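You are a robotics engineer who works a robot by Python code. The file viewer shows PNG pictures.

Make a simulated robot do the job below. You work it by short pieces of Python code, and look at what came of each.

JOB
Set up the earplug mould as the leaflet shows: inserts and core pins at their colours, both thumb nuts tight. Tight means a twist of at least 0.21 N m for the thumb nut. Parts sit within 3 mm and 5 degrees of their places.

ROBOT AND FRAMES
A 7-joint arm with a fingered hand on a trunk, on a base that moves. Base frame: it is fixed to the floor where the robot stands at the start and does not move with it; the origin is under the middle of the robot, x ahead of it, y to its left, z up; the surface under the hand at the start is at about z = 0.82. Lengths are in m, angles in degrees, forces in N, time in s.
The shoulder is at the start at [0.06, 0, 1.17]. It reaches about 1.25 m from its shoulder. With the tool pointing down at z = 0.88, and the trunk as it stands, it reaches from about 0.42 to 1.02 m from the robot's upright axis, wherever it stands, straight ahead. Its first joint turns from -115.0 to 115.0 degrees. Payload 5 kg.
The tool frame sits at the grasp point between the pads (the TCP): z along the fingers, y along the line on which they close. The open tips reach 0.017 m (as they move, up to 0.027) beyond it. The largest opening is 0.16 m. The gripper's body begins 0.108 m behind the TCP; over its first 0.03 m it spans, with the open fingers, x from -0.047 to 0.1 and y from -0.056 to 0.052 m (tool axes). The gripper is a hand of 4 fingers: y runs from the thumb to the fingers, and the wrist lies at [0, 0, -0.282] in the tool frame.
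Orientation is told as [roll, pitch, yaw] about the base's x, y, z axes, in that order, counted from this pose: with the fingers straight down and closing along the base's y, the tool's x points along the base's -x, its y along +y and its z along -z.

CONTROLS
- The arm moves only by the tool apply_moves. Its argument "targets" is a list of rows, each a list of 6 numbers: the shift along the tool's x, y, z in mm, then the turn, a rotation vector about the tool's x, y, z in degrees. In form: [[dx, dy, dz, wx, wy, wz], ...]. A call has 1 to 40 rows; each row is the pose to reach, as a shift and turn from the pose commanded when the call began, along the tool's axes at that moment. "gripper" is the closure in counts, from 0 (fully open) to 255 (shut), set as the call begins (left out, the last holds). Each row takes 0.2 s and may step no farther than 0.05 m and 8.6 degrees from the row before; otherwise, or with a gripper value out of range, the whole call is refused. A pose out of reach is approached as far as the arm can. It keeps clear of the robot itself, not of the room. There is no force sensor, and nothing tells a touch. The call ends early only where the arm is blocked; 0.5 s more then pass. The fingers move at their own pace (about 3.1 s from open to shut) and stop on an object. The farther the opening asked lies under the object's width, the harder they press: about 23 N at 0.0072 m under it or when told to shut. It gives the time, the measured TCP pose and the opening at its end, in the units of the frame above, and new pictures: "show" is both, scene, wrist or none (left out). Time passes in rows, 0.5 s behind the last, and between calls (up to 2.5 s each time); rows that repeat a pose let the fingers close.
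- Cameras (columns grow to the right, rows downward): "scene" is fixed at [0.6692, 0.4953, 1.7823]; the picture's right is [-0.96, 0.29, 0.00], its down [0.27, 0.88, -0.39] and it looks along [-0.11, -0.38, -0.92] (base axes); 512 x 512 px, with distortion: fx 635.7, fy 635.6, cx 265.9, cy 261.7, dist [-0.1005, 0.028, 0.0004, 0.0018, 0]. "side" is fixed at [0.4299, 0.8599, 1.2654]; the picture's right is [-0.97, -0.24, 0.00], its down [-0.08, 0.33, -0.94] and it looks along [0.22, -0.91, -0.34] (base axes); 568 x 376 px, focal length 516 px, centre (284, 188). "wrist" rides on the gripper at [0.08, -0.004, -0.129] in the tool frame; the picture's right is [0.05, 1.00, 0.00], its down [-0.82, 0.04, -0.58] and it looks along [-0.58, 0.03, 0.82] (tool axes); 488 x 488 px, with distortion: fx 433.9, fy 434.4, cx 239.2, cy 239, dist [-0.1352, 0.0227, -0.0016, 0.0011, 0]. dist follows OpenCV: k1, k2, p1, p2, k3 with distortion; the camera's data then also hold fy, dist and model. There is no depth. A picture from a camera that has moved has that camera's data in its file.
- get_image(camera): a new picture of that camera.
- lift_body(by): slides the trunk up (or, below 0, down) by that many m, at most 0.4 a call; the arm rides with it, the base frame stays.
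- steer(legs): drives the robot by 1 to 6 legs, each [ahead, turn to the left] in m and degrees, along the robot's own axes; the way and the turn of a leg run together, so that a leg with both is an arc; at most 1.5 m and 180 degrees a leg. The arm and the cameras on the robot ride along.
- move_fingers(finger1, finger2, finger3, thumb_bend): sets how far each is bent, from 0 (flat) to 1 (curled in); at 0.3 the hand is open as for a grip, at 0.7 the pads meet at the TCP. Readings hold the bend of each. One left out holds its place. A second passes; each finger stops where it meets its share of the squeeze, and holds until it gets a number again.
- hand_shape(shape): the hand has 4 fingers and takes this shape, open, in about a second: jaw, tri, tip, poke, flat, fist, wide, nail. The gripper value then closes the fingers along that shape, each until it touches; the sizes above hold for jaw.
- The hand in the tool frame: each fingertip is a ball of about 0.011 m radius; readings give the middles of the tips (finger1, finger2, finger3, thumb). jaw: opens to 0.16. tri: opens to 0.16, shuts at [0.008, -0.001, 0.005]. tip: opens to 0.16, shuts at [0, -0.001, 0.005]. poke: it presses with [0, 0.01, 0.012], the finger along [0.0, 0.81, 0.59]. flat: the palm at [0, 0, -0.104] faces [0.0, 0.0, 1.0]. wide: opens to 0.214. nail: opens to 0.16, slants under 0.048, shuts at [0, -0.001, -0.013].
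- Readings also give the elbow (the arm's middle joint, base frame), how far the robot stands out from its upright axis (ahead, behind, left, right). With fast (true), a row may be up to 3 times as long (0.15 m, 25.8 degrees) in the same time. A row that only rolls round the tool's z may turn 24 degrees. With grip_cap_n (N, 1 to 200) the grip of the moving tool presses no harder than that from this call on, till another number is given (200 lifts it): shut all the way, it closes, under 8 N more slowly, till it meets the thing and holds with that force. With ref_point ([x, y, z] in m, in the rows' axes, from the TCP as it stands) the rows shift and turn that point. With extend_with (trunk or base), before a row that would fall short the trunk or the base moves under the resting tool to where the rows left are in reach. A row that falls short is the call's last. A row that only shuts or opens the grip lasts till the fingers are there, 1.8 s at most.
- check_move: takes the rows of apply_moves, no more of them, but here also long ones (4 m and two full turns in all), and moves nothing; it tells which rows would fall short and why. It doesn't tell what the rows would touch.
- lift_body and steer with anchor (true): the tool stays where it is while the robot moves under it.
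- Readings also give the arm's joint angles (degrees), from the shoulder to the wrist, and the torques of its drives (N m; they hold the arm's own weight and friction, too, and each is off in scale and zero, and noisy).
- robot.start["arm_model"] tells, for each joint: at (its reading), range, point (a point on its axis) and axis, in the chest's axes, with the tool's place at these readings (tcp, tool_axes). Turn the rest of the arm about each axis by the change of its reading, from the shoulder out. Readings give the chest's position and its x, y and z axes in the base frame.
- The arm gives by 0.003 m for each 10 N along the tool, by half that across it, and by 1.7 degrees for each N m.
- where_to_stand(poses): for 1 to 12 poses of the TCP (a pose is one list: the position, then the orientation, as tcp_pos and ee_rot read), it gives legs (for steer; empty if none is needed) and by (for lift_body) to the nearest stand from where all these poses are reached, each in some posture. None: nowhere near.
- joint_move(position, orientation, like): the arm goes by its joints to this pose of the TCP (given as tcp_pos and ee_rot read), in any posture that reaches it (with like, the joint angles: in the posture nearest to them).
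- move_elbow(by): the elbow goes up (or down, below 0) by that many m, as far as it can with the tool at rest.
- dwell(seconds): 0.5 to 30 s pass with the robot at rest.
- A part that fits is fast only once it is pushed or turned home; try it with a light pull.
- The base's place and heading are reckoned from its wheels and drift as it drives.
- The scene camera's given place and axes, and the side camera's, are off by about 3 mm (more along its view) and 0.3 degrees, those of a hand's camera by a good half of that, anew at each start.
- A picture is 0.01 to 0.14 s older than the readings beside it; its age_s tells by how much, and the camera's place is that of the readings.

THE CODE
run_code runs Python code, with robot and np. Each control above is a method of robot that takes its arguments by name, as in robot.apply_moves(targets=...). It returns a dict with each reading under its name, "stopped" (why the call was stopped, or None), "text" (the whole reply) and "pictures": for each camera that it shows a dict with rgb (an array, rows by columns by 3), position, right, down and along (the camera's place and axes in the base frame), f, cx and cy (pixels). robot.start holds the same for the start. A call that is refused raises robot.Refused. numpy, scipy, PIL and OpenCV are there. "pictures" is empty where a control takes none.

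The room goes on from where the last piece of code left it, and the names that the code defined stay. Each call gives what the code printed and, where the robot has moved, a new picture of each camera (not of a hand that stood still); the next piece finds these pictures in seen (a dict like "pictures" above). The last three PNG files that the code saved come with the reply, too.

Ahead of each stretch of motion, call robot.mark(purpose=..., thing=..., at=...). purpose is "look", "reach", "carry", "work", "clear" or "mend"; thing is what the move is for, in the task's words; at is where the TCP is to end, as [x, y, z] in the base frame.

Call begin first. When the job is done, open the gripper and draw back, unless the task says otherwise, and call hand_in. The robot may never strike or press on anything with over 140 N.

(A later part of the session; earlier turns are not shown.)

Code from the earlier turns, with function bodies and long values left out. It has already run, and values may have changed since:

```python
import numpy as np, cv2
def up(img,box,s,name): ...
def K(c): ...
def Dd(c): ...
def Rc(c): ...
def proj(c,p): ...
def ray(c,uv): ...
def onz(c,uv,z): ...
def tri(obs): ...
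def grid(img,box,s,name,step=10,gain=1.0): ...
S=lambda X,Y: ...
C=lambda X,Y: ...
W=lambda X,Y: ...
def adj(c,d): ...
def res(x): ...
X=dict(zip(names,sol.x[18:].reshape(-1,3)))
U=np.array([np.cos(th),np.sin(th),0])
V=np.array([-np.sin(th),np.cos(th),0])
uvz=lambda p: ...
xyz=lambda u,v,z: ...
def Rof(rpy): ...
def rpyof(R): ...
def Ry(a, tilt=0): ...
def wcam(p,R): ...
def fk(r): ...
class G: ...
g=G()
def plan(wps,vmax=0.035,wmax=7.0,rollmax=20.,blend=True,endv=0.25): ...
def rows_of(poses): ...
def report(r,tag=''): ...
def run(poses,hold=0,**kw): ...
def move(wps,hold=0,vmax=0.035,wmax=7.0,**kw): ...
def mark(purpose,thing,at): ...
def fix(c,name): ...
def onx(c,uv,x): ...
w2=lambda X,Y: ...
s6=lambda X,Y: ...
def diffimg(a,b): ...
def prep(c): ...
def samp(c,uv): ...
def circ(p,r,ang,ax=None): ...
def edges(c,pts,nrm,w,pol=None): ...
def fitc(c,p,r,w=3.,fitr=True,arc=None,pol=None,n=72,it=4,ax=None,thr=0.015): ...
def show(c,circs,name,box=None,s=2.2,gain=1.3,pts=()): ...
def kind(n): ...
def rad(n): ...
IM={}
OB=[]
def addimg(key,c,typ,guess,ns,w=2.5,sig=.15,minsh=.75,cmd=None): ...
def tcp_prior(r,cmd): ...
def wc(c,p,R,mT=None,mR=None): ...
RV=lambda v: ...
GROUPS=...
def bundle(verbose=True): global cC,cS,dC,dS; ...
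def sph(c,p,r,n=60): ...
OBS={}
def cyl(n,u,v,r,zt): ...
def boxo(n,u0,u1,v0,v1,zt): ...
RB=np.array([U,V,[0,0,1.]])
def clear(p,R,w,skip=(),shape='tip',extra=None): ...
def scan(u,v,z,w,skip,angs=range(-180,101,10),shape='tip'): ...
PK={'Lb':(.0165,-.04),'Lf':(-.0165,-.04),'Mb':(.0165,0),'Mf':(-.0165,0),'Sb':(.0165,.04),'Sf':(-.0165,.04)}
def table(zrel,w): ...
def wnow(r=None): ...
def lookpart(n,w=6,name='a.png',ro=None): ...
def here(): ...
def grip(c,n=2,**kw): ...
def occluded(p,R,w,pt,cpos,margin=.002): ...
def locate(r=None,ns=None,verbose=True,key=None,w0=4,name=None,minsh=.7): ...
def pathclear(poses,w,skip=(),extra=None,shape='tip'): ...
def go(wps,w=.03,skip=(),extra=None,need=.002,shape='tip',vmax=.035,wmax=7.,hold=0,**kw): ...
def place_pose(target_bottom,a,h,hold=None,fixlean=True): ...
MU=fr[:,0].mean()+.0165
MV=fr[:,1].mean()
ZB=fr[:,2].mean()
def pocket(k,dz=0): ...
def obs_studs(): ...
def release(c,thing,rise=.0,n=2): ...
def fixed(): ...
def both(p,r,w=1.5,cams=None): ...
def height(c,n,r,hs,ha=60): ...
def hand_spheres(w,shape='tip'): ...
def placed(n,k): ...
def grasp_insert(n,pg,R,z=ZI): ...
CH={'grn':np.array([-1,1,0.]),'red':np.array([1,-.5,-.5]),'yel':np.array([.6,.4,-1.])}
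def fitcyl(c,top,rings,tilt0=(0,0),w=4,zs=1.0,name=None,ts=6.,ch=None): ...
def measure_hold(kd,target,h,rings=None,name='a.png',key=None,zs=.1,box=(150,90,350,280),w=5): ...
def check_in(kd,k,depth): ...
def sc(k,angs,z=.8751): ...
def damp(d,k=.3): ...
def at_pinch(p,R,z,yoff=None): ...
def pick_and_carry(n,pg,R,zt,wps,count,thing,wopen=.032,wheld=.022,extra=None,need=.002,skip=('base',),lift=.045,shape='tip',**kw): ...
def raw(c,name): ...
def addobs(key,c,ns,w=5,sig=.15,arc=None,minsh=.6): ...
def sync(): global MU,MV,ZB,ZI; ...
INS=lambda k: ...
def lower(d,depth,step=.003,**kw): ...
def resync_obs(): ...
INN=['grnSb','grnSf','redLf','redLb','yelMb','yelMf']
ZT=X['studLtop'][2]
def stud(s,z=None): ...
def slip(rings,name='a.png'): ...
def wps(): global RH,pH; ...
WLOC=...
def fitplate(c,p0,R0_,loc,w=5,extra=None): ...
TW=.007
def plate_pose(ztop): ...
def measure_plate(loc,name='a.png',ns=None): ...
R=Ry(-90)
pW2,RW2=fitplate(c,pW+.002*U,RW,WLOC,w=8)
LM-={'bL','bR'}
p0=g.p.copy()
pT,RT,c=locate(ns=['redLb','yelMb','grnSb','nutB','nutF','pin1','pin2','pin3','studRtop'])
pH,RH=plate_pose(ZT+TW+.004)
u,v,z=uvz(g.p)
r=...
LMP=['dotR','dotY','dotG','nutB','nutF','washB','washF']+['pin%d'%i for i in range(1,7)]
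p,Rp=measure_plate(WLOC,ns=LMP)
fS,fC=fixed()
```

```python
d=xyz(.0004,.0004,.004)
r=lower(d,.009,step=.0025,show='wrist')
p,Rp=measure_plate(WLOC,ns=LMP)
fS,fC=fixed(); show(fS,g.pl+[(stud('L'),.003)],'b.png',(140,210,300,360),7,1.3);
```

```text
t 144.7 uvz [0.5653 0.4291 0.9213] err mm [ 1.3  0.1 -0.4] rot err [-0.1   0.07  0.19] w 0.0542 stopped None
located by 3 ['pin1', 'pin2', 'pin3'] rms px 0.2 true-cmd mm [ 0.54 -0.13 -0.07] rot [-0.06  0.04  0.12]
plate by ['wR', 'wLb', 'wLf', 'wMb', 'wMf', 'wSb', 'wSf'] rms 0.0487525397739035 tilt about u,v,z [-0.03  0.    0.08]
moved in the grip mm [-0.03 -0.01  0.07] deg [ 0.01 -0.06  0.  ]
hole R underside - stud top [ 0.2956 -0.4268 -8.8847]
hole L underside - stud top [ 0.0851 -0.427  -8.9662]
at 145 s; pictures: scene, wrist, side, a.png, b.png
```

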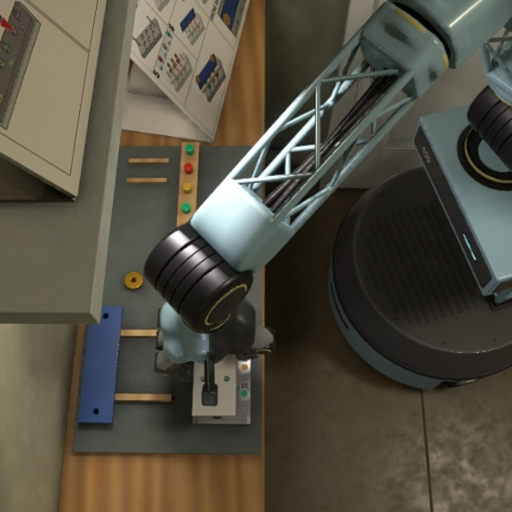

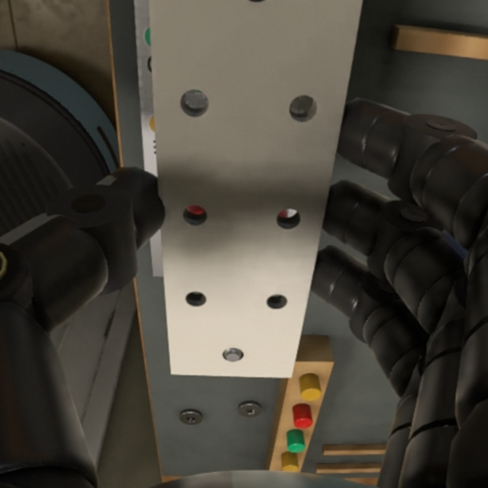

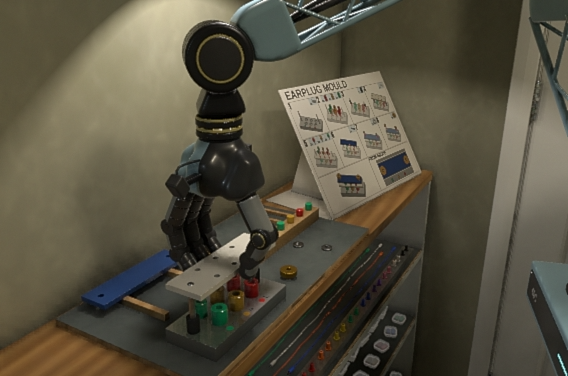

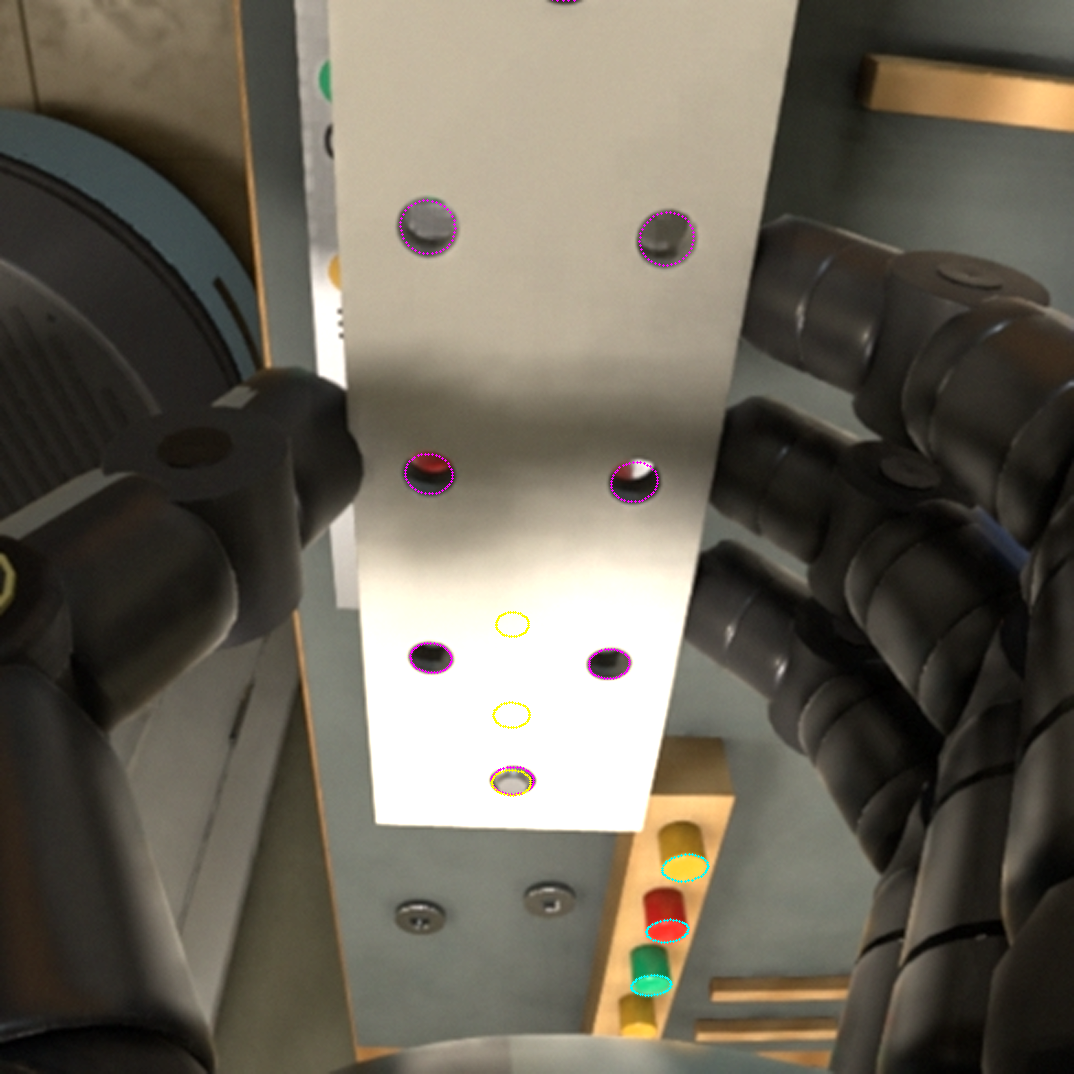

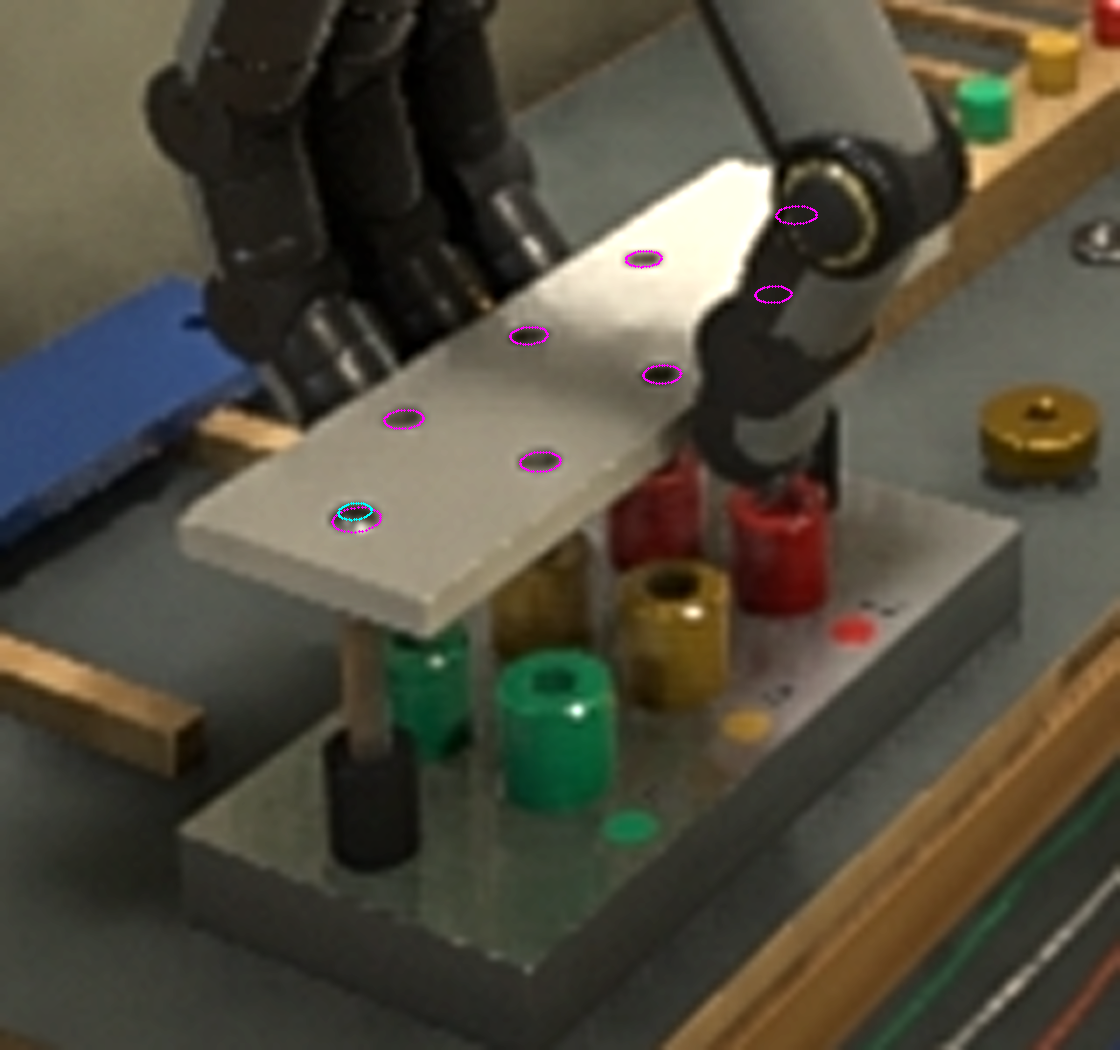

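```python
dz=p[2]-(ZB+.022+TW+.0012)
r=move([(g.p+.0002*V-.0001*U-[0,0,dz],g.R)],vmax=.009,show='wrist')
p,Rp=measure_plate({k:v for k,v in WLOC.items() if k not in('wR','wL')},ns=LMP+['studRtop'])
print('top z',p[2],'seat',ZB+.022+TW)
assert p[2]<ZB+.022+TW+.003
mark('clear','white plate',g.p+[0,0,.07])
r=run([here()]*2,gripper=174); print(r['fingertips'])
r=move([(g.p+[0,0,.05],g.R),(g.p+[0,0,.068]+.005*U-.015*V,g.R)],vmax=.025,show='wrist')
ZWT=ZB+.022+TW
pT,RT,c=locate(ns=LMP+['studRtop','studLtop'])
p,Rp=fitplate(c,xyz(MU,MV,ZWT),RB.T,{k:v for k,v in WLOC.items() if k not in('wR','wL')},w=4); print('plate',uvz(p-xyz(MU,MV,ZWT))*1e3)
show(c,g.out+g.pl,'a.png',None,2.2,1.3)
fS,fC=fixed(); show(fS,g.pl,'b.png',(140,210,300,360),7,1.3);
```

```text
t 146.4 uvz [0.5649 0.4297 0.881 ] err mm [ 1.   0.5 -0.3] rot err [-0.01  0.04  0.19] w 0.0542 stopped None
located by 4 ['dotG', 'dotY', 'pin1', 'studRtop'] rms px 0.07 true-cmd mm [ 0.31 -0.31  0.18] rot [0.01 0.01 0.02]
plate by ['wLb', 'wLf', 'wMb', 'wMf', 'wSb', 'wSf'] rms 0.0404627794495853 tilt about u,v,z [ 0.08 -0.08  0.01]
moved in the grip mm [-0.01 -0.02 -0.02] deg [-0.09  0.04 -0.02]
hole R underside - stud top [ -0.1368  -0.4035 -49.0766]
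hole L underside - stud top [ -0.161   -0.4036 -48.863 ]
top z 0.8811280024802038 seat 0.8796567483213354
 t 147.9 uvz [0.5651 0.43   0.8806] err mm [ 1.1  0.8 -0.7] rot err [-0.01  0.04  0.19] w 0.0671 stopped None
[[0.0301, 0.0437, 0.006], [-0.0002, 0.0445, 0.0059], [-0.0302, 0.0438, 0.0062], [0.0001, -0.0459, 0.0039]]
 t 149.2 uvz [0.5676 0.4137 0.9489] err mm [-1.3 -0.5 -0.4] rot err [-0.01  0.04  0.19] w 0.0672 stopped None
located by 9 ['dotR', 'dotY', 'nutF', 'pin1', 'pin2', 'pin3', 'pin4', 'pin5', 'studRtop'] rms px 0.26 true-cmd mm [ 0.1  -0.66  0.67] rot [ 0.01 -0.06  0.13]
plate by ['wLb', 'wLf', 'wMb', 'wMf', 'wSb', 'wSf'] rms 0.041741420481091834 tilt about u,v,z [0.08 0.11 0.07]
plate [-0.7826 -0.6815  1.2103]
at 149 s; pictures: scene, wrist, side, a.png, b.png
```

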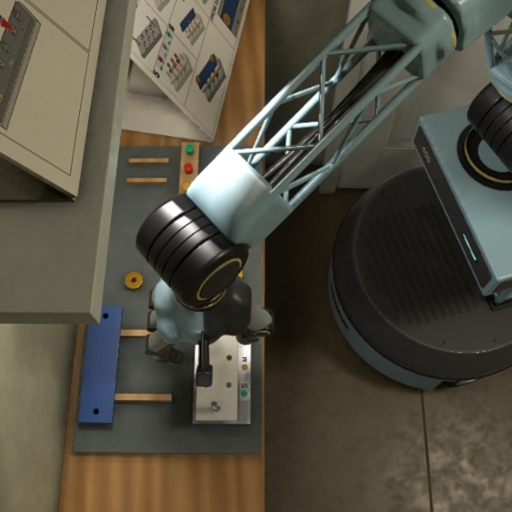

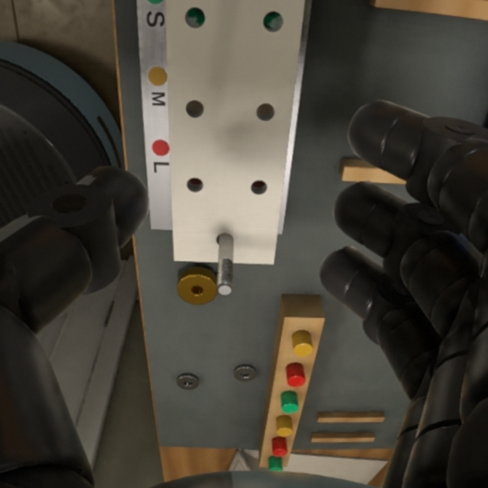

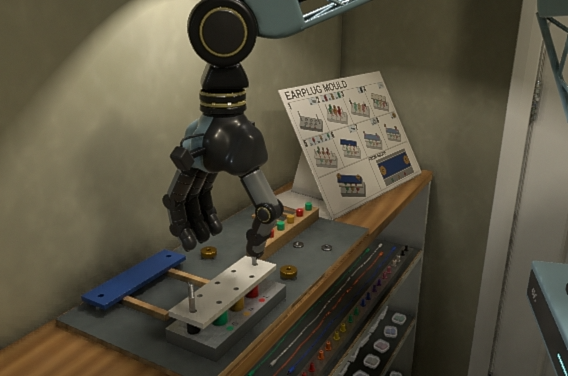

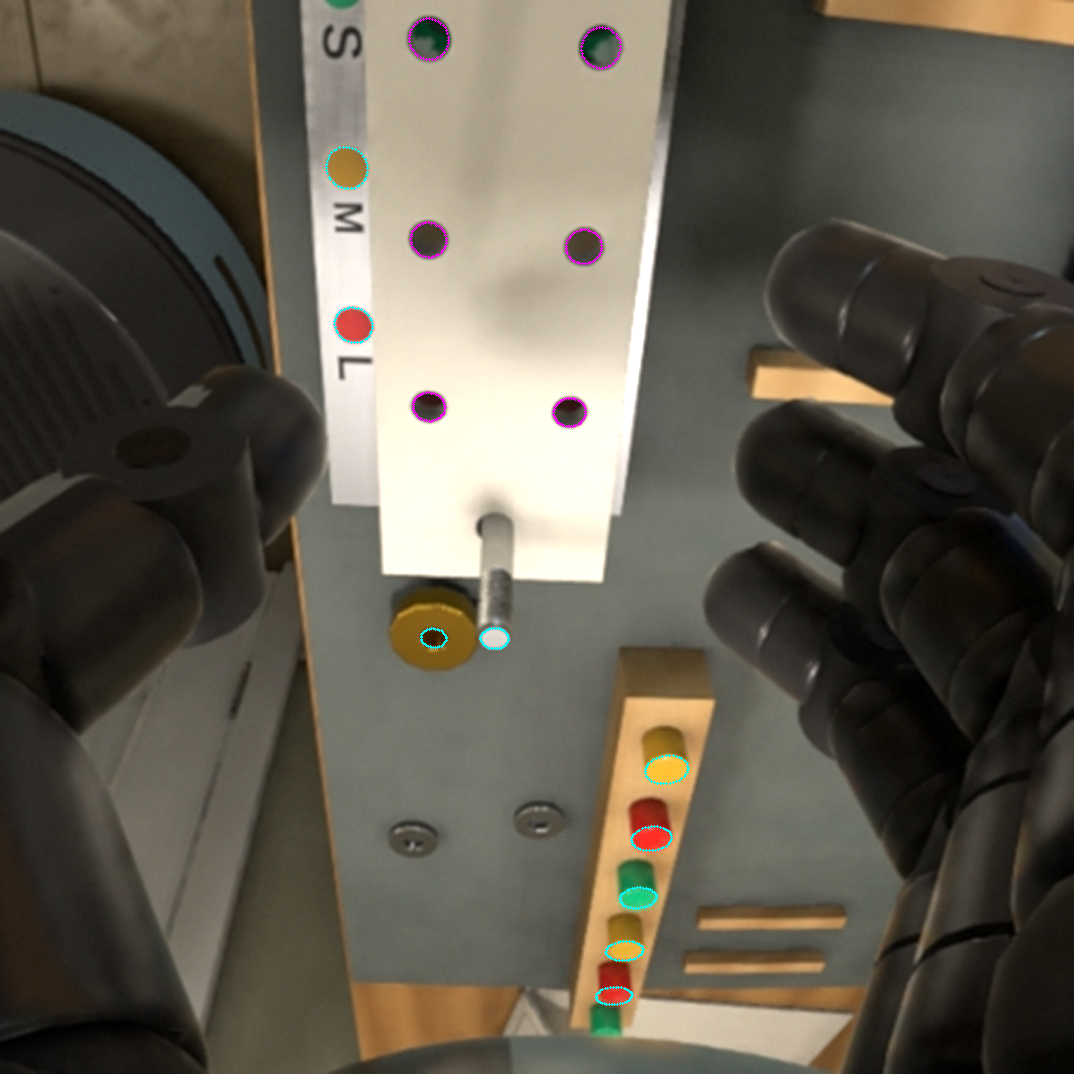

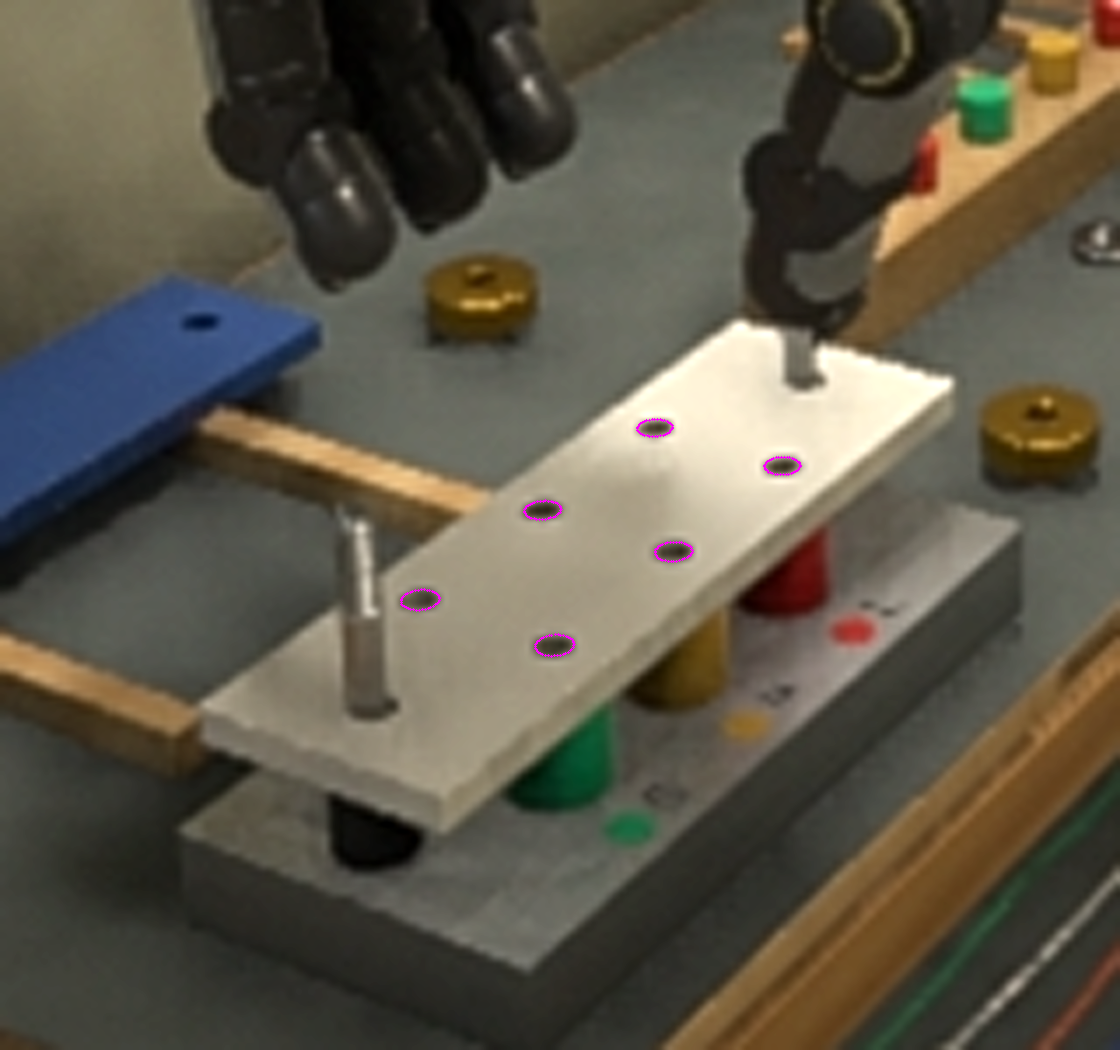

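```python
HN={k:'w'+k+'2' for k in PK}
for k,n in HN.items(): X[n]=p+Rp@np.r_[WLOC['w'+k],0]
GROUPS.append(list(HN.values()))
LM-=set(INN); LM|={'studRtop','studLtop'}|set(HN.values())
for k in list(IM):
    if k in('w16','w17','w18','w20','wL','w13'): IM.pop(k); OB[:]=[o for o in OB if o[0]!=k]
OB[:]=[o for o in OB if not(kind(o[1])=='stud' and o[0] in('w0','s0','c0') and 'top' in o[1])]
locate(key='w21')
addimg('s3',raw(fS,'side'),'side',fS,list(HN.values())+['dotG','dotY','dotR'],w=1.5,sig=.25)
addimg('c3',raw(fC,'scene'),'scene',fC,['wSf2','wMf2','dotG','dotY'],w=1.5,sig=.2)
nm=bundle(); sync(); resync_obs()
for n in list(HN.values())+['pin%d'%i for i in range(1,7)]+['studRtop','studLtop','washB','washF','nutB','nutF']: print(n,uvz(X[n]))
ZWT=X['wMf2'][2]; ZT=X['studLtop'][2]; ZP=X['pin1'][2]
OBS.pop('white'); boxo('white',MU-.030,MU+.029,MV-.091,MV+.09,ZWT); boxo('blue',.7175,.7675,.338,.518,.8487); boxo('bars',.625,.77,.372,.484,.8412)
for k in PK: OBS.pop('in'+k)
OBS.pop('spL'); OBS.pop('spR')
g.droop=True
for i in range(1,7):
    n='pin%d'%i; u,v,z=uvz(X[n]); print(n,scan(u,v,ZP+.0035,.024,(n,'rack'),angs=range(-120,-45,10)))
```

```text
located by 15 ['dotR', 'dotY', 'nutF', 'pin1', 'pin2', 'pin3', 'pin4', 'pin5', 'studRtop', 'wLb2', 'wLf2', 'wMb2', 'wMf2', 'wSb2', 'wSf2'] rms px 0.2 true-cmd mm [ 0.1  -0.66  0.67] rot [ 0.01 -0.06  0.13]
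rms 0.3901044105557685
side [ 1.0518 -1.1351  0.4875  4.1305 -0.0923 -2.7819] 
scene [-1.5709 -1.8558  1.2067 -0.5003  5.5915  1.095 ] 
mount [ 0.5964 -0.7127  0.7197  1.4056 -0.1049 -3.6851] sd [0.3139 0.3246 1.2195 0.8131 0.7962 1.3042]
w0 [-0.2719 -0.1954 -0.2183  0.0428 -1.0754 -1.0286]
w1 [ 0.839   0.0627 -0.1136  0.8769  0.3964 -1.9375]
w3 [-0.2579  0.0774 -0.236   0.199  -0.5886 -2.3151]
w4 [ 0.3422  0.1925  0.2376 -1.6683 -0.4298 -1.0161]
w5 [ 0.1853  0.185   0.2421  0.3681 -0.2149 -0.413 ]
w6 [ 0.1644 -0.0891 -0.242   1.5676  0.4721 -0.9792]
w7 [-0.4578 -0.4484 -0.1581  0.6207  1.5884  0.7951]
w8 [-0.2719  0.5309 -0.0221 -0.0425  0.1788  1.6498]
w10 [-0.1417  0.5242  0.3292  0.9949  0.6518  2.5015]
w12 [ 0.0377 -0.2019  0.6529 -2.0374  0.8023  0.9898]
w14 [-0.328  -0.0847 -0.5024  0.4545  0.1519  1.7249]
w19 [-0.2281  0.0209 -0.7649 -1.0526  1.7721  0.0601]
w21 [ 0.5587 -0.4337  0.8225  0.4324 -1.228   0.4638]
w0 30 rms px 0.133; c0 30 rms px 0.172; cA 3 rms px 0.13; s0 16 rms px 0.109; w1 6 rms px 0.071; w3 9 rms px 0.068; w4 15 rms px 0.066; w5 7 rms px 0.12; w6 12 rms px 0.133; w7 8 rms px 0.121; w8 13 rms px 0.116; w10 6 rms px 0.079; s1 6 rms px 0.08; c1 6 rms px 0.072; w12 15 rms px 0.128; w14 10 rms px 0.028; s2 9 rms px 0.07; c2 9 rms px 0.072; w19 11 rms px 0.041; w21 15 rms px 0.167; s3 9 rms px 0.095; c3 4 rms px 0.076; 
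mould 0.5643939159494761 0.42834107975653285 0.8501941779933853 spread [0.1072 0.0859] ZI 0.8601612808825614
wLb2 [0.5802 0.3877 0.8803]
wLf2 [0.5472 0.3876 0.8803]
wMb2 [0.5801 0.4277 0.8803]
wMf2 [0.5472 0.4277 0.8803]
wSb2 [0.5801 0.4677 0.8803]
wSf2 [0.5471 0.4676 0.8803]
pin1 [0.6244 0.2482 0.8677]
pin2 [0.6246 0.2103 0.8677]
pin3 [0.6244 0.1723 0.8677]
pin4 [0.6243 0.1344 0.8678]
pin5 [0.6243 0.0963 0.8678]
pin6 [0.6243 0.0584 0.8678]
studRtop [0.5645 0.3542 0.9227]
studLtop [0.5645 0.5024 0.9227]
washB [0.5867 0.1712 0.8319]
washF [0.5344 0.1555 0.8318]
nutB [0.7051 0.2911 0.842 ]
nutF [0.545 0.281 0.842]
pin1 -120:14 -110:18 -100:17 -90:12 -80:12 -70:12 -60:13 -50:8
pin2 -120:13 -110:17 -100:19 -90:22 -80:18 -70:12 -60:12 -50:8
pin3 -120:13 -110:18 -100:19 -90:22 -80:19 -70:17 -60:13 -50:8
pin4 -120:13 -110:18 -100:19 -90:22 -80:19 -70:18 -60:13 -50:8
pin5 -120:12 -110:18 -100:19 -90:22 -80:19 -70:17 -60:13 -50:8
pin6 -120:-10(leaflet) -110:-10(leaflet) -100:-2(leaflet) -90:7 -80:9 -70:14 -60:14 -50:11
at 149 s; pictures: none, as the robot has not moved
```

```python
HP=.0135
def hole(k,dz=0): return X[HN[k]]+[0,0,dz]
sv=dict(OBS)
for dl in(.006,.010):
    OBS.clear(); OBS.update(sv)
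    for k in('Mb','Lb','Sb','Mf','Lf','Sf'):
        u,v,z=uvz(hole(k)); print(dl,k,scan(u,v,ZWT+HP+dl+.003,.021,('base','white'),angs=range(-140,-35,10))); cyl('pn'+k,u,v,.0075,ZWT+HP)
OBS.clear(); OBS.update(sv)
```

```text
0.006 Mb -140:27 -130:32 -120:37 -110:42 -100:44 -90:44 -80:44 -70:41 -60:36 -50:31 -40:26
0.006 Lb -140:6 -130:10 -120:15 -110:19 -100:20 -90:14 -80:9 -70:3(studR) -60:-2(studR) -50:-8(studR) -40:-12(studR)
0.006 Sb -140:-11(studL) -130:-7(studL) -120:-1(studL) -110:4 -100:10 -90:16 -80:21 -70:19 -60:15 -50:10 -40:6
0.006 Mf -140:4(studR) -130:4(pnMb) -120:0(pnMb) -110:-2(pnMb) -100:-4(pnMb) -90:-5(pnMb) -80:-4(pnMb) -70:-2(pnMb) -60:0(pnMb) -50:4(pnMb) -40:3(studL)
0.006 Lf -140:-10(studR) -130:-4(studR) -120:0(pnLb) -110:-2(pnLb) -100:-4(pnLb) -90:-5(pnLb) -80:-4(pnLb) -70:-2(pnLb) -60:0(pnLb) -50:1(pnSb) -40:-6(pnSb)
0.006 Sf -140:-6(pnLb) -130:1(pnLb) -120:0(pnSb) -110:-2(pnSb) -100:-4(pnSb) -90:-5(pnSb) -80:-4(pnSb) -70:-2(pnSb) -60:0(pnSb) -50:-3(studL) -40:-10(studL)
0.01 Mb -140:29 -130:33 -120:37 -110:42 -100:47 -90:48 -80:46 -70:41 -60:36 -50:31 -40:28
0.01 Lb -140:7 -130:11 -120:16 -110:20 -100:20 -90:15 -80:9 -70:4(studR) -60:-2(studR) -50:-7(studR) -40:-9(studR)
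0.01 Sb -140:-8(studL) -130:-6(studL) -120:-1(studL) -110:5 -100:10 -90:16 -80:21 -70:20 -60:16 -50:11 -40:7
0.01 Mf -140:4 -130:5 -120:2(pnMb) -110:-0(pnMb) -100:-2(pnMb) -90:-2(pnMb) -80:-2(pnMb) -70:-0(pnMb) -60:2(pnMb) -50:5 -40:3(studL)
0.01 Lf -140:-10(studR) -130:-4(studR) -120:2(pnLb) -110:-0(pnLb) -100:-2(pnLb) -90:-2(pnLb) -80:-2(pnLb) -70:-0(pnLb) -60:2(pnLb) -50:2(pnSb) -40:-3(pnSb)
0.01 Sf -140:-3(pnLb) -130:2(pnLb) -120:2(pnSb) -110:-0(pnSb) -100:-2(pnSb) -90:-2(pnSb) -80:-2(pnSb) -70:-0(pnSb) -60:2(pnSb) -50:-3(studL) -40:-10(studL)
at 149 s; pictures: none, as the robot has not moved
```

```python
def Rr(a,roll=3.,tilt=0): R_=Ry(a,tilt); return RV(-R_[:,0]*np.radians(roll))@R_
def at_pin(p,R,zc,yoff=-.0003): return np.array([p[0],p[1],zc])-R@np.array([0,yoff,.0048])
R=Rr(-90); pg=X['pin1']; ZC=ZP-.0018; pP=at_pin(pg,R,ZC+.026)
mark('reach','yellow core pin',at_pin(pg,R,ZC))
r=robot.hand_shape(shape='tip'); report(r)
g.droop=False
r=go([(xyz(.60,.31,.947),R,.014),(np.r_[pP[:2],.92],R,.014),(pP,R,.009)],w=.06,skip=('base','pin1'),gripper=215,show='wrist',hold=1); print(r['fingertips'])
pg,sh=lookpart('pin1',w=4,name='b.png'); pT,RT,c=locate()
print([uvz(pT+RT@np.array(f)) for f in r['fingertips']])
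```

```text
t 150.1 uvz [0.5677 0.4139 0.9486] err mm [-1.2 -0.3 -0.7] rot err [-0.01  0.04  0.19] w 0.1601 stopped None
clearance 12.1 mm to studR at row 5 of 17
 t 154.2 uvz [0.6253 0.2479 0.896 ] err mm [ 0.8 -0.3 -0.8] rot err [ 0.26 -0.18  0.28] w 0.0251 stopped None
[[0.03, 0.1243, -0.0143], [0.0002, 0.023, 0.0054], [-0.0307, 0.1193, -0.0106], [0.0002, -0.025, 0.0048]]
pin1 seen - map mm [ 0.36 -1.28  0.  ] r 7.02 res 0.33 share 0.57
located by 7 ['nutB', 'nutF', 'pin2', 'pin3', 'pin4', 'pin5', 'pin6'] rms px 0.17 true-cmd mm [ 0.08  0.37 -0.46] rot [ 0.15 -0.05  0.09]
[array([0.7479, 0.2787, 0.9172]), array([0.6478, 0.2488, 0.8921]), array([0.7432, 0.218 , 0.9131]), array([0.5998, 0.2487, 0.8902])]
at 154 s; pictures: scene, wrist, side, b.png
```

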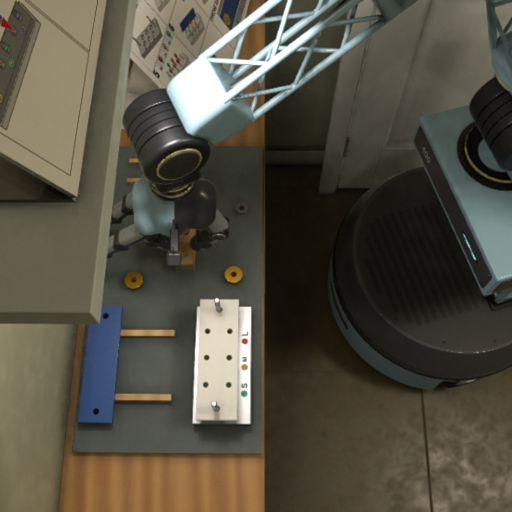

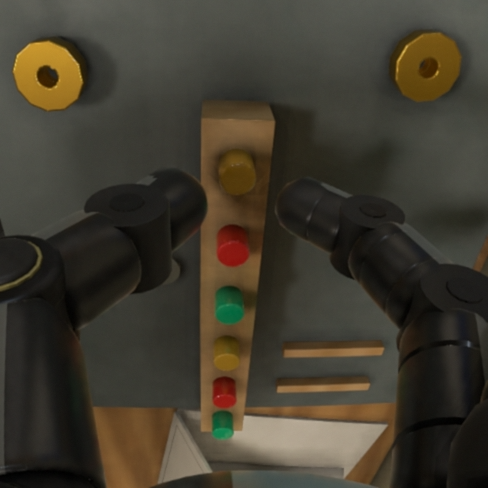

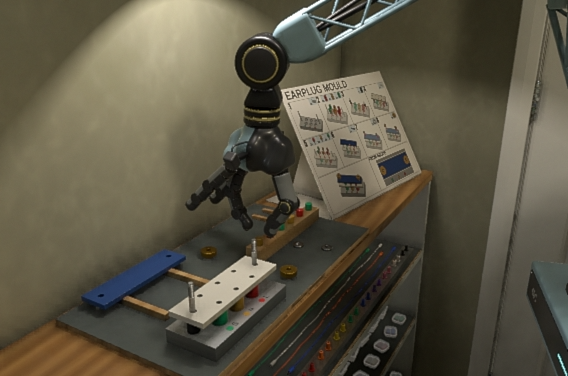

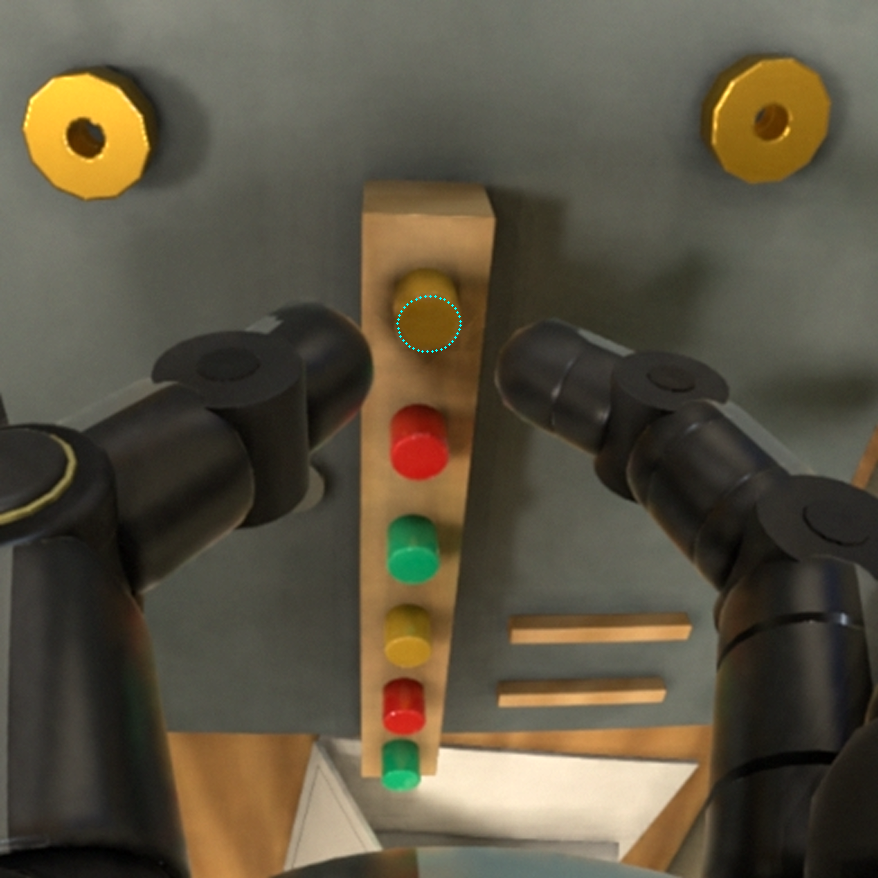

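```python
def pick_pin(n,R,err,lift=.04,count=241):
    OBS.pop(n); LM.discard(n); g.droop=False
    pa=X[n]-.7*np.r_[err[:2],0]; pG=at_pin(pa,R,ZC)
    move([(pG,R)],vmax=.013)
    g.hold=(R.T@(np.r_[pa[:2],ZP+.0003]-pG),R.T@np.array([0,0,1.])); g.droop=True
    return pG
pG=pick_pin('pin1',R,pT-g.p)
mark('carry','yellow core pin',hole('Mb',.025))
r=run([here(),here()]+[(pG+[0,0,z],R) for z in(.004,.012,.024,.036,.045)],gripper=241,show='wrist'); print(r['fingertips'])
pT,RT,c=locate()
t=pT+RT@g.hold[0]
show(c,[(t,.0075),(t-[0,0,HP],.0075)]+[(t-[0,0,HP+h],.003,(255,0,255)) for h in(.01,.02,.025)],'a.png',(170,90,320,260),6,1.8)
fS,fC=fixed(); q=proj(fS,t); show(fS,[(t,.0075)],'b.png',(q[0]-35,q[1]-25,q[0]+35,q[1]+45),13,1.6,pts=[t-[0,0,HP+h] for h in(0,.01,.02,.03)]);
```

```text
t 155.3 uvz [0.6249 0.2483 0.8693] err mm [ 0.5  0.4 -1.5] rot err [0.12 0.07 0.28] w 0.0251 stopped None
 t 157.6 uvz [0.6234 0.249  0.9162] err mm [-1.1  1.1  0.4] rot err [ 0.1  -0.03  0.18] w 0.0133 stopped None
[[0.0305, 0.0991, 0.003], [-0.0006, 0.0139, 0.0053], [-0.0298, 0.0983, 0.0031], [-0.0002, -0.0176, 0.0031]]
located by 6 ['nutB', 'nutF', 'pin3', 'pin4', 'pin5', 'pin6'] rms px 0.13 true-cmd mm [ 0.41  0.27 -0.63] rot [ 0.13 -0.05  0.1 ]
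at 158 s; pictures: scene, wrist, side, a.png, b.png
```

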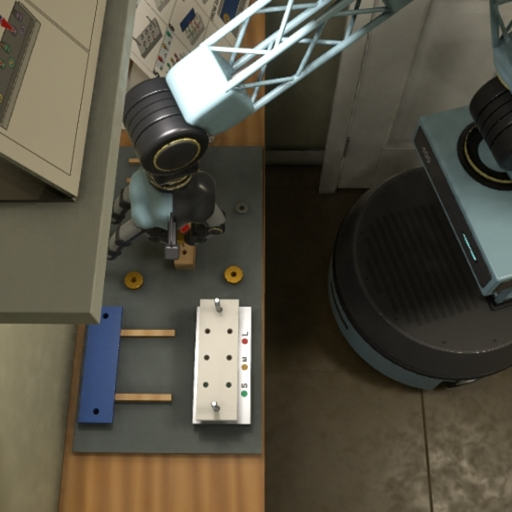

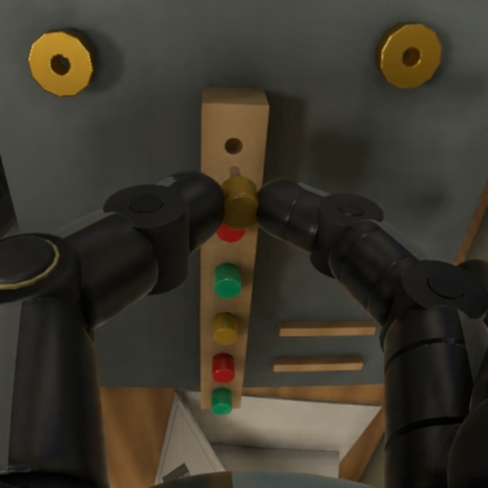

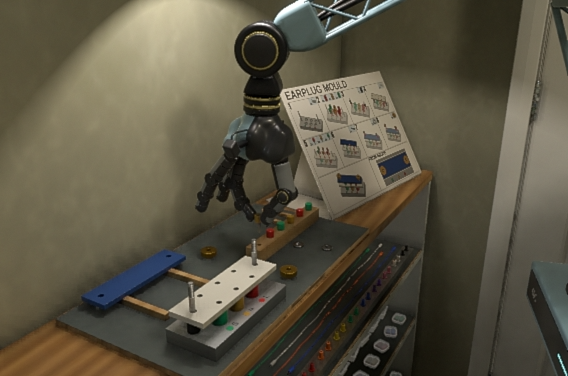

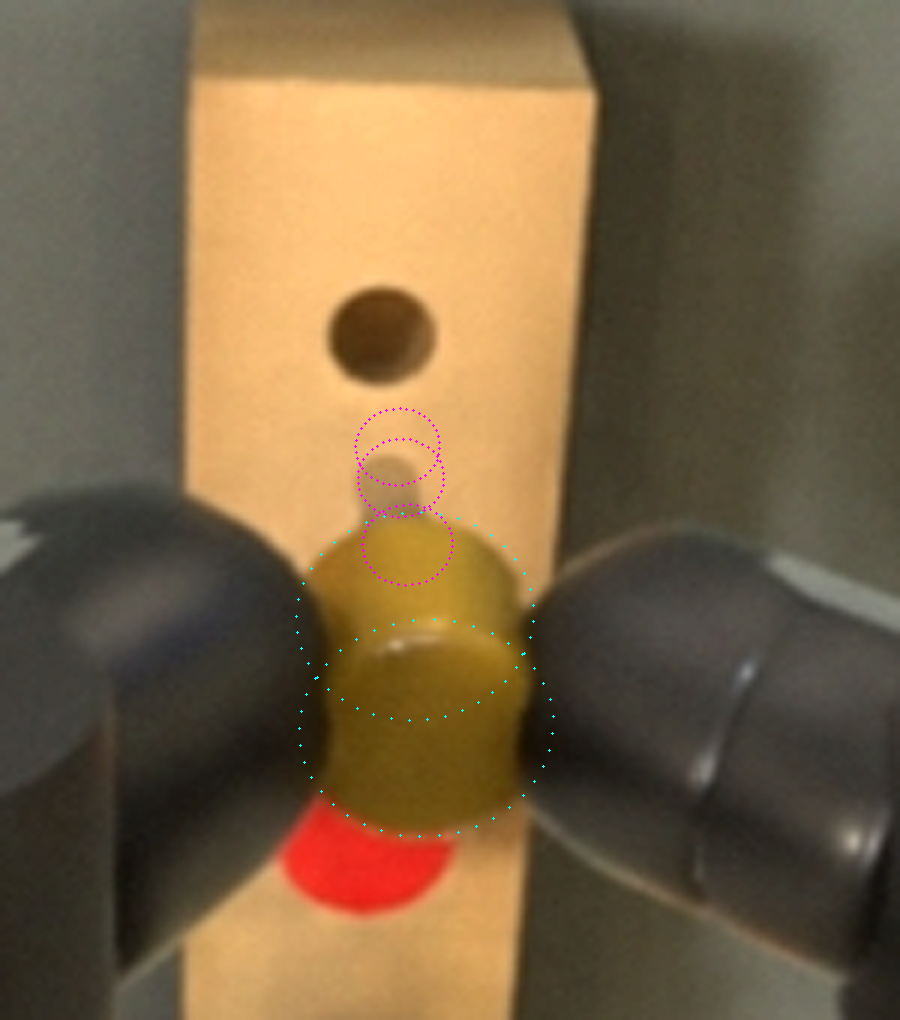

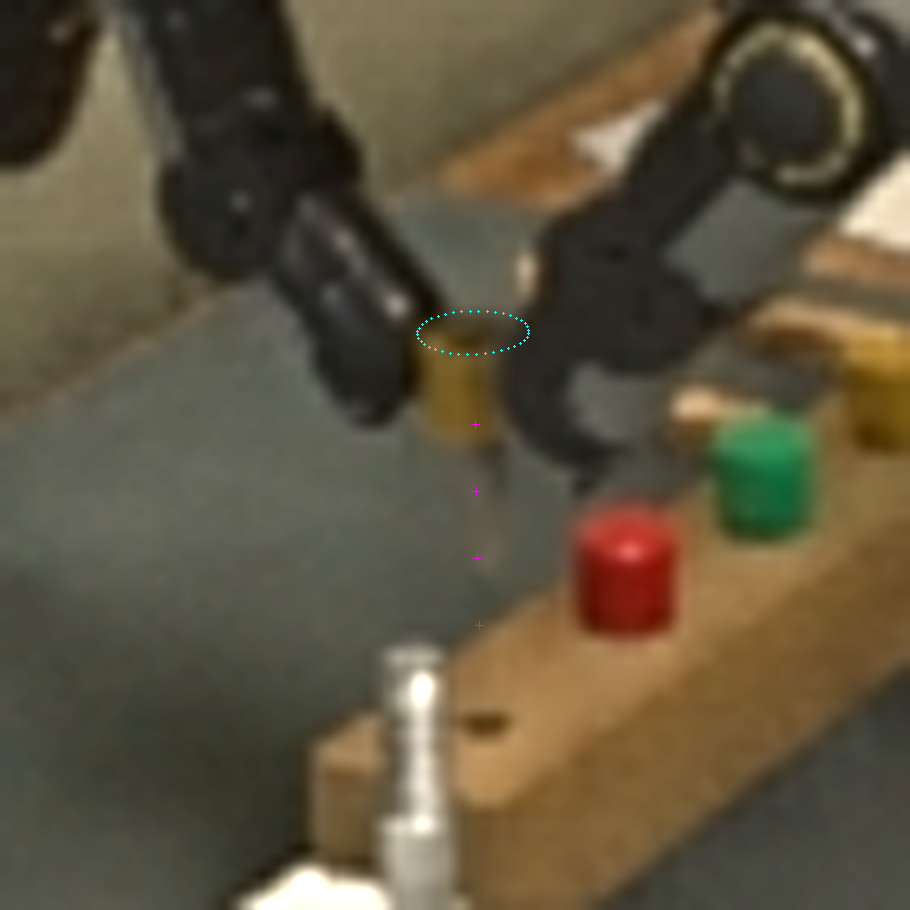

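```python
LS=.021; HT=HP+LS
EXP=np.array([[0,0,.009,.0075],[0,0,.02,.003],[0,0,.028,.003],[0,0,.035,.003]])
pH,RH=place_pose(hole('Mb',.005),Rr(-90),HT)
r=go([(xyz(.618,.33,.935),RH),(xyz(.592,.41,.935),RH),(pH+[0,0,.006],RH,.02),(pH,RH,.012)],w=.014,extra=EXP,skip=('base',),hold=1,show='wrist')
pT,RT,c=locate(); o=list(g.out)
PR=[(.0072,.0003,'far',45),(.0075,HP-.0003,'near',55)]
t,ax,x,sh=fitcyl(c,pT+RT@g.hold[0],PR,zs=.1,ch=CH['yel'],ts=4); print(x,sh,RT.T@(t-pT)*1e3)
show(c,o+g.cyl+[(t-ax*HT,.0022,(255,0,255)),(t-ax*(HP+.012),.0026,(255,0,0))],'a.png',(170,90,320,260),6,1.3)
fS,fC=fixed(); q=proj(fS,t); show(fS,[(t,.0075)],'b.png',(q[0]-35,q[1]-25,q[0]+35,q[1]+45),13,1.3,pts=[t-ax*(HP+h) for h in(0,.01,.02,.03)]);
print('tip - hole',uvz(t-ax*HT-hole('Mb'))*1e3)
```

```text
clearance 4.3 mm to white at row 7 of 8
 t 159.6 uvz [0.5805 0.4293 0.9222] err mm [ 0.3  1.6 -0.3] rot err [ 0.1  -0.03  0.08] w 0.0127 stopped None
located by 12 ['dotG', 'dotY', 'nutF', 'pin2', 'pin3', 'pin4', 'studRtop', 'wLb2', 'wMb2', 'wMf2', 'wSb2', 'wSf2'] rms px 0.14 true-cmd mm [-0.44  0.82  0.36] rot [-0.07 -0.08  0.04]
[ 0.1644  0.1971 -0.0001  2.6612  2.8558] [1.0, 0.68] [ 0.1969 -0.0258  2.7118]
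tip - hole [-1.8709 -0.6968  5.4393]
at 160 s; pictures: scene, wrist, side, a.png, b.png
```

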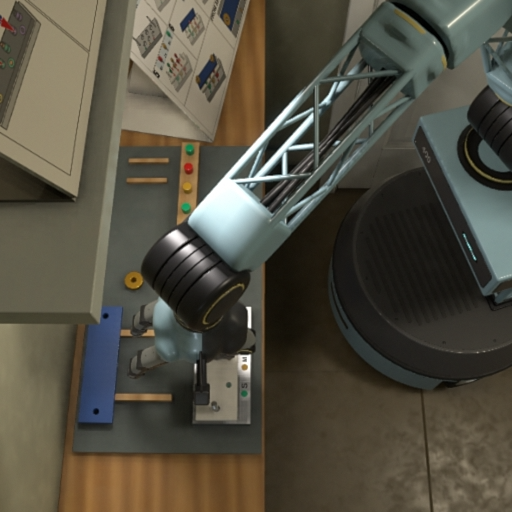

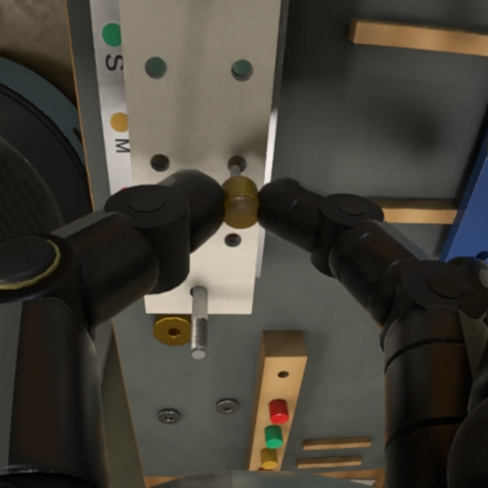

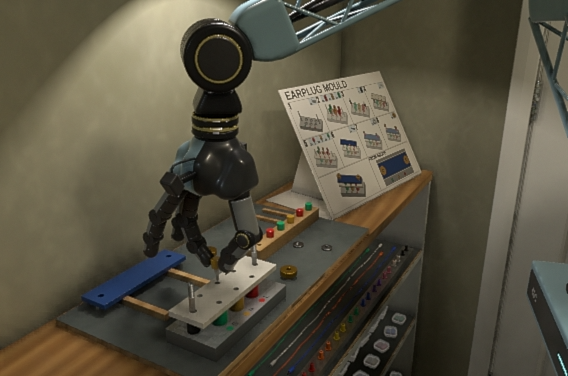

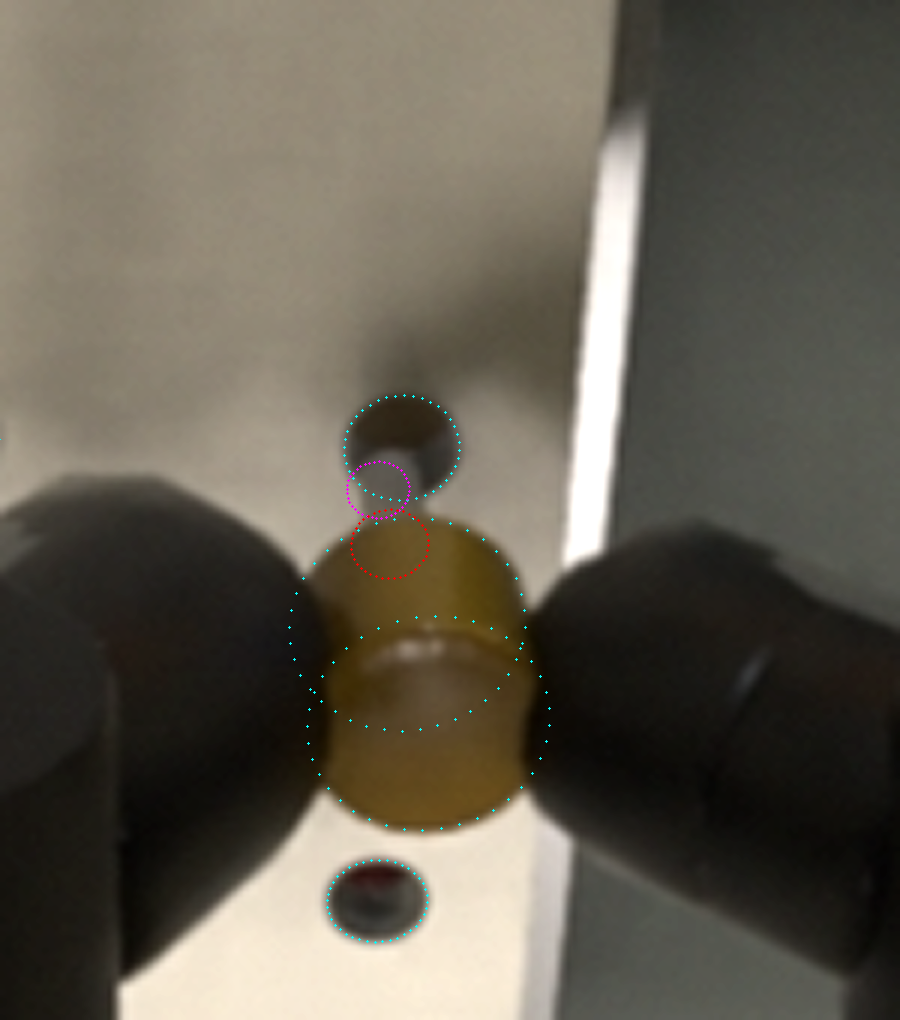

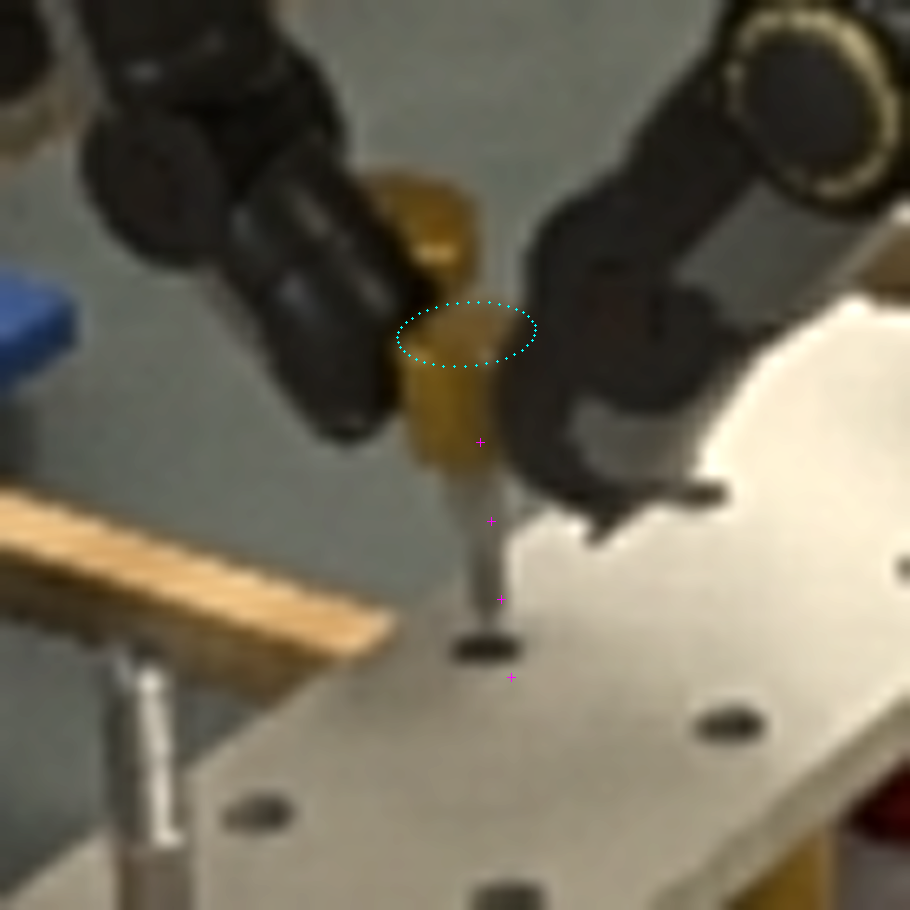

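```python
ox,oy=int(q[0]-35),int(q[1]-25)
tp,e=tri([(c,(170+389/6-.5,90+482/6-.5)),(fS,(ox+487/13-.5,oy+616/13-.5))]); print('tip - hole',uvz(tp-hole('Mb'))*1e3,e,'length',np.linalg.norm(tp-t),'lean',np.degrees(uvz(t-tp)[:2]/np.linalg.norm(tp-t)))
print('side hole check',(proj(fS,hole('Mb'))-[ox,oy]+.5)*13)
def tipfit(c,p0,r=.0022,w=4):
    dn=uvz(c['position']-p0); an=np.degrees(np.arctan2(dn[1],dn[0]))
    return fitc(c,p0,r,w=w,fitr=False,arc=[(an-100,an+101)],thr=.02)
print(tipfit(c,tp), uvz(tipfit(c,tp)[0]-hole('Mb'))*1e3)
show(c,[(tipfit(c,tp)[0],.0022)],'a.png',(210,145,265,195),16,1.6);
```

```text
tip - hole [-0.8104  0.0059  4.6531] [array([ 0.7, -0.9]), array([ 0.3, -0.1])] length 0.035225064230438016 lean [0.8756 1.6476]
side hole check [487.0797 648.8491]
(array([0.6773, 0.2434, 0.885 ]), 0.0022, 0.16970298531216219, 0.8431372549019608) [-1.1851 -0.1838  4.6531]
at 160 s; pictures: a.png
```

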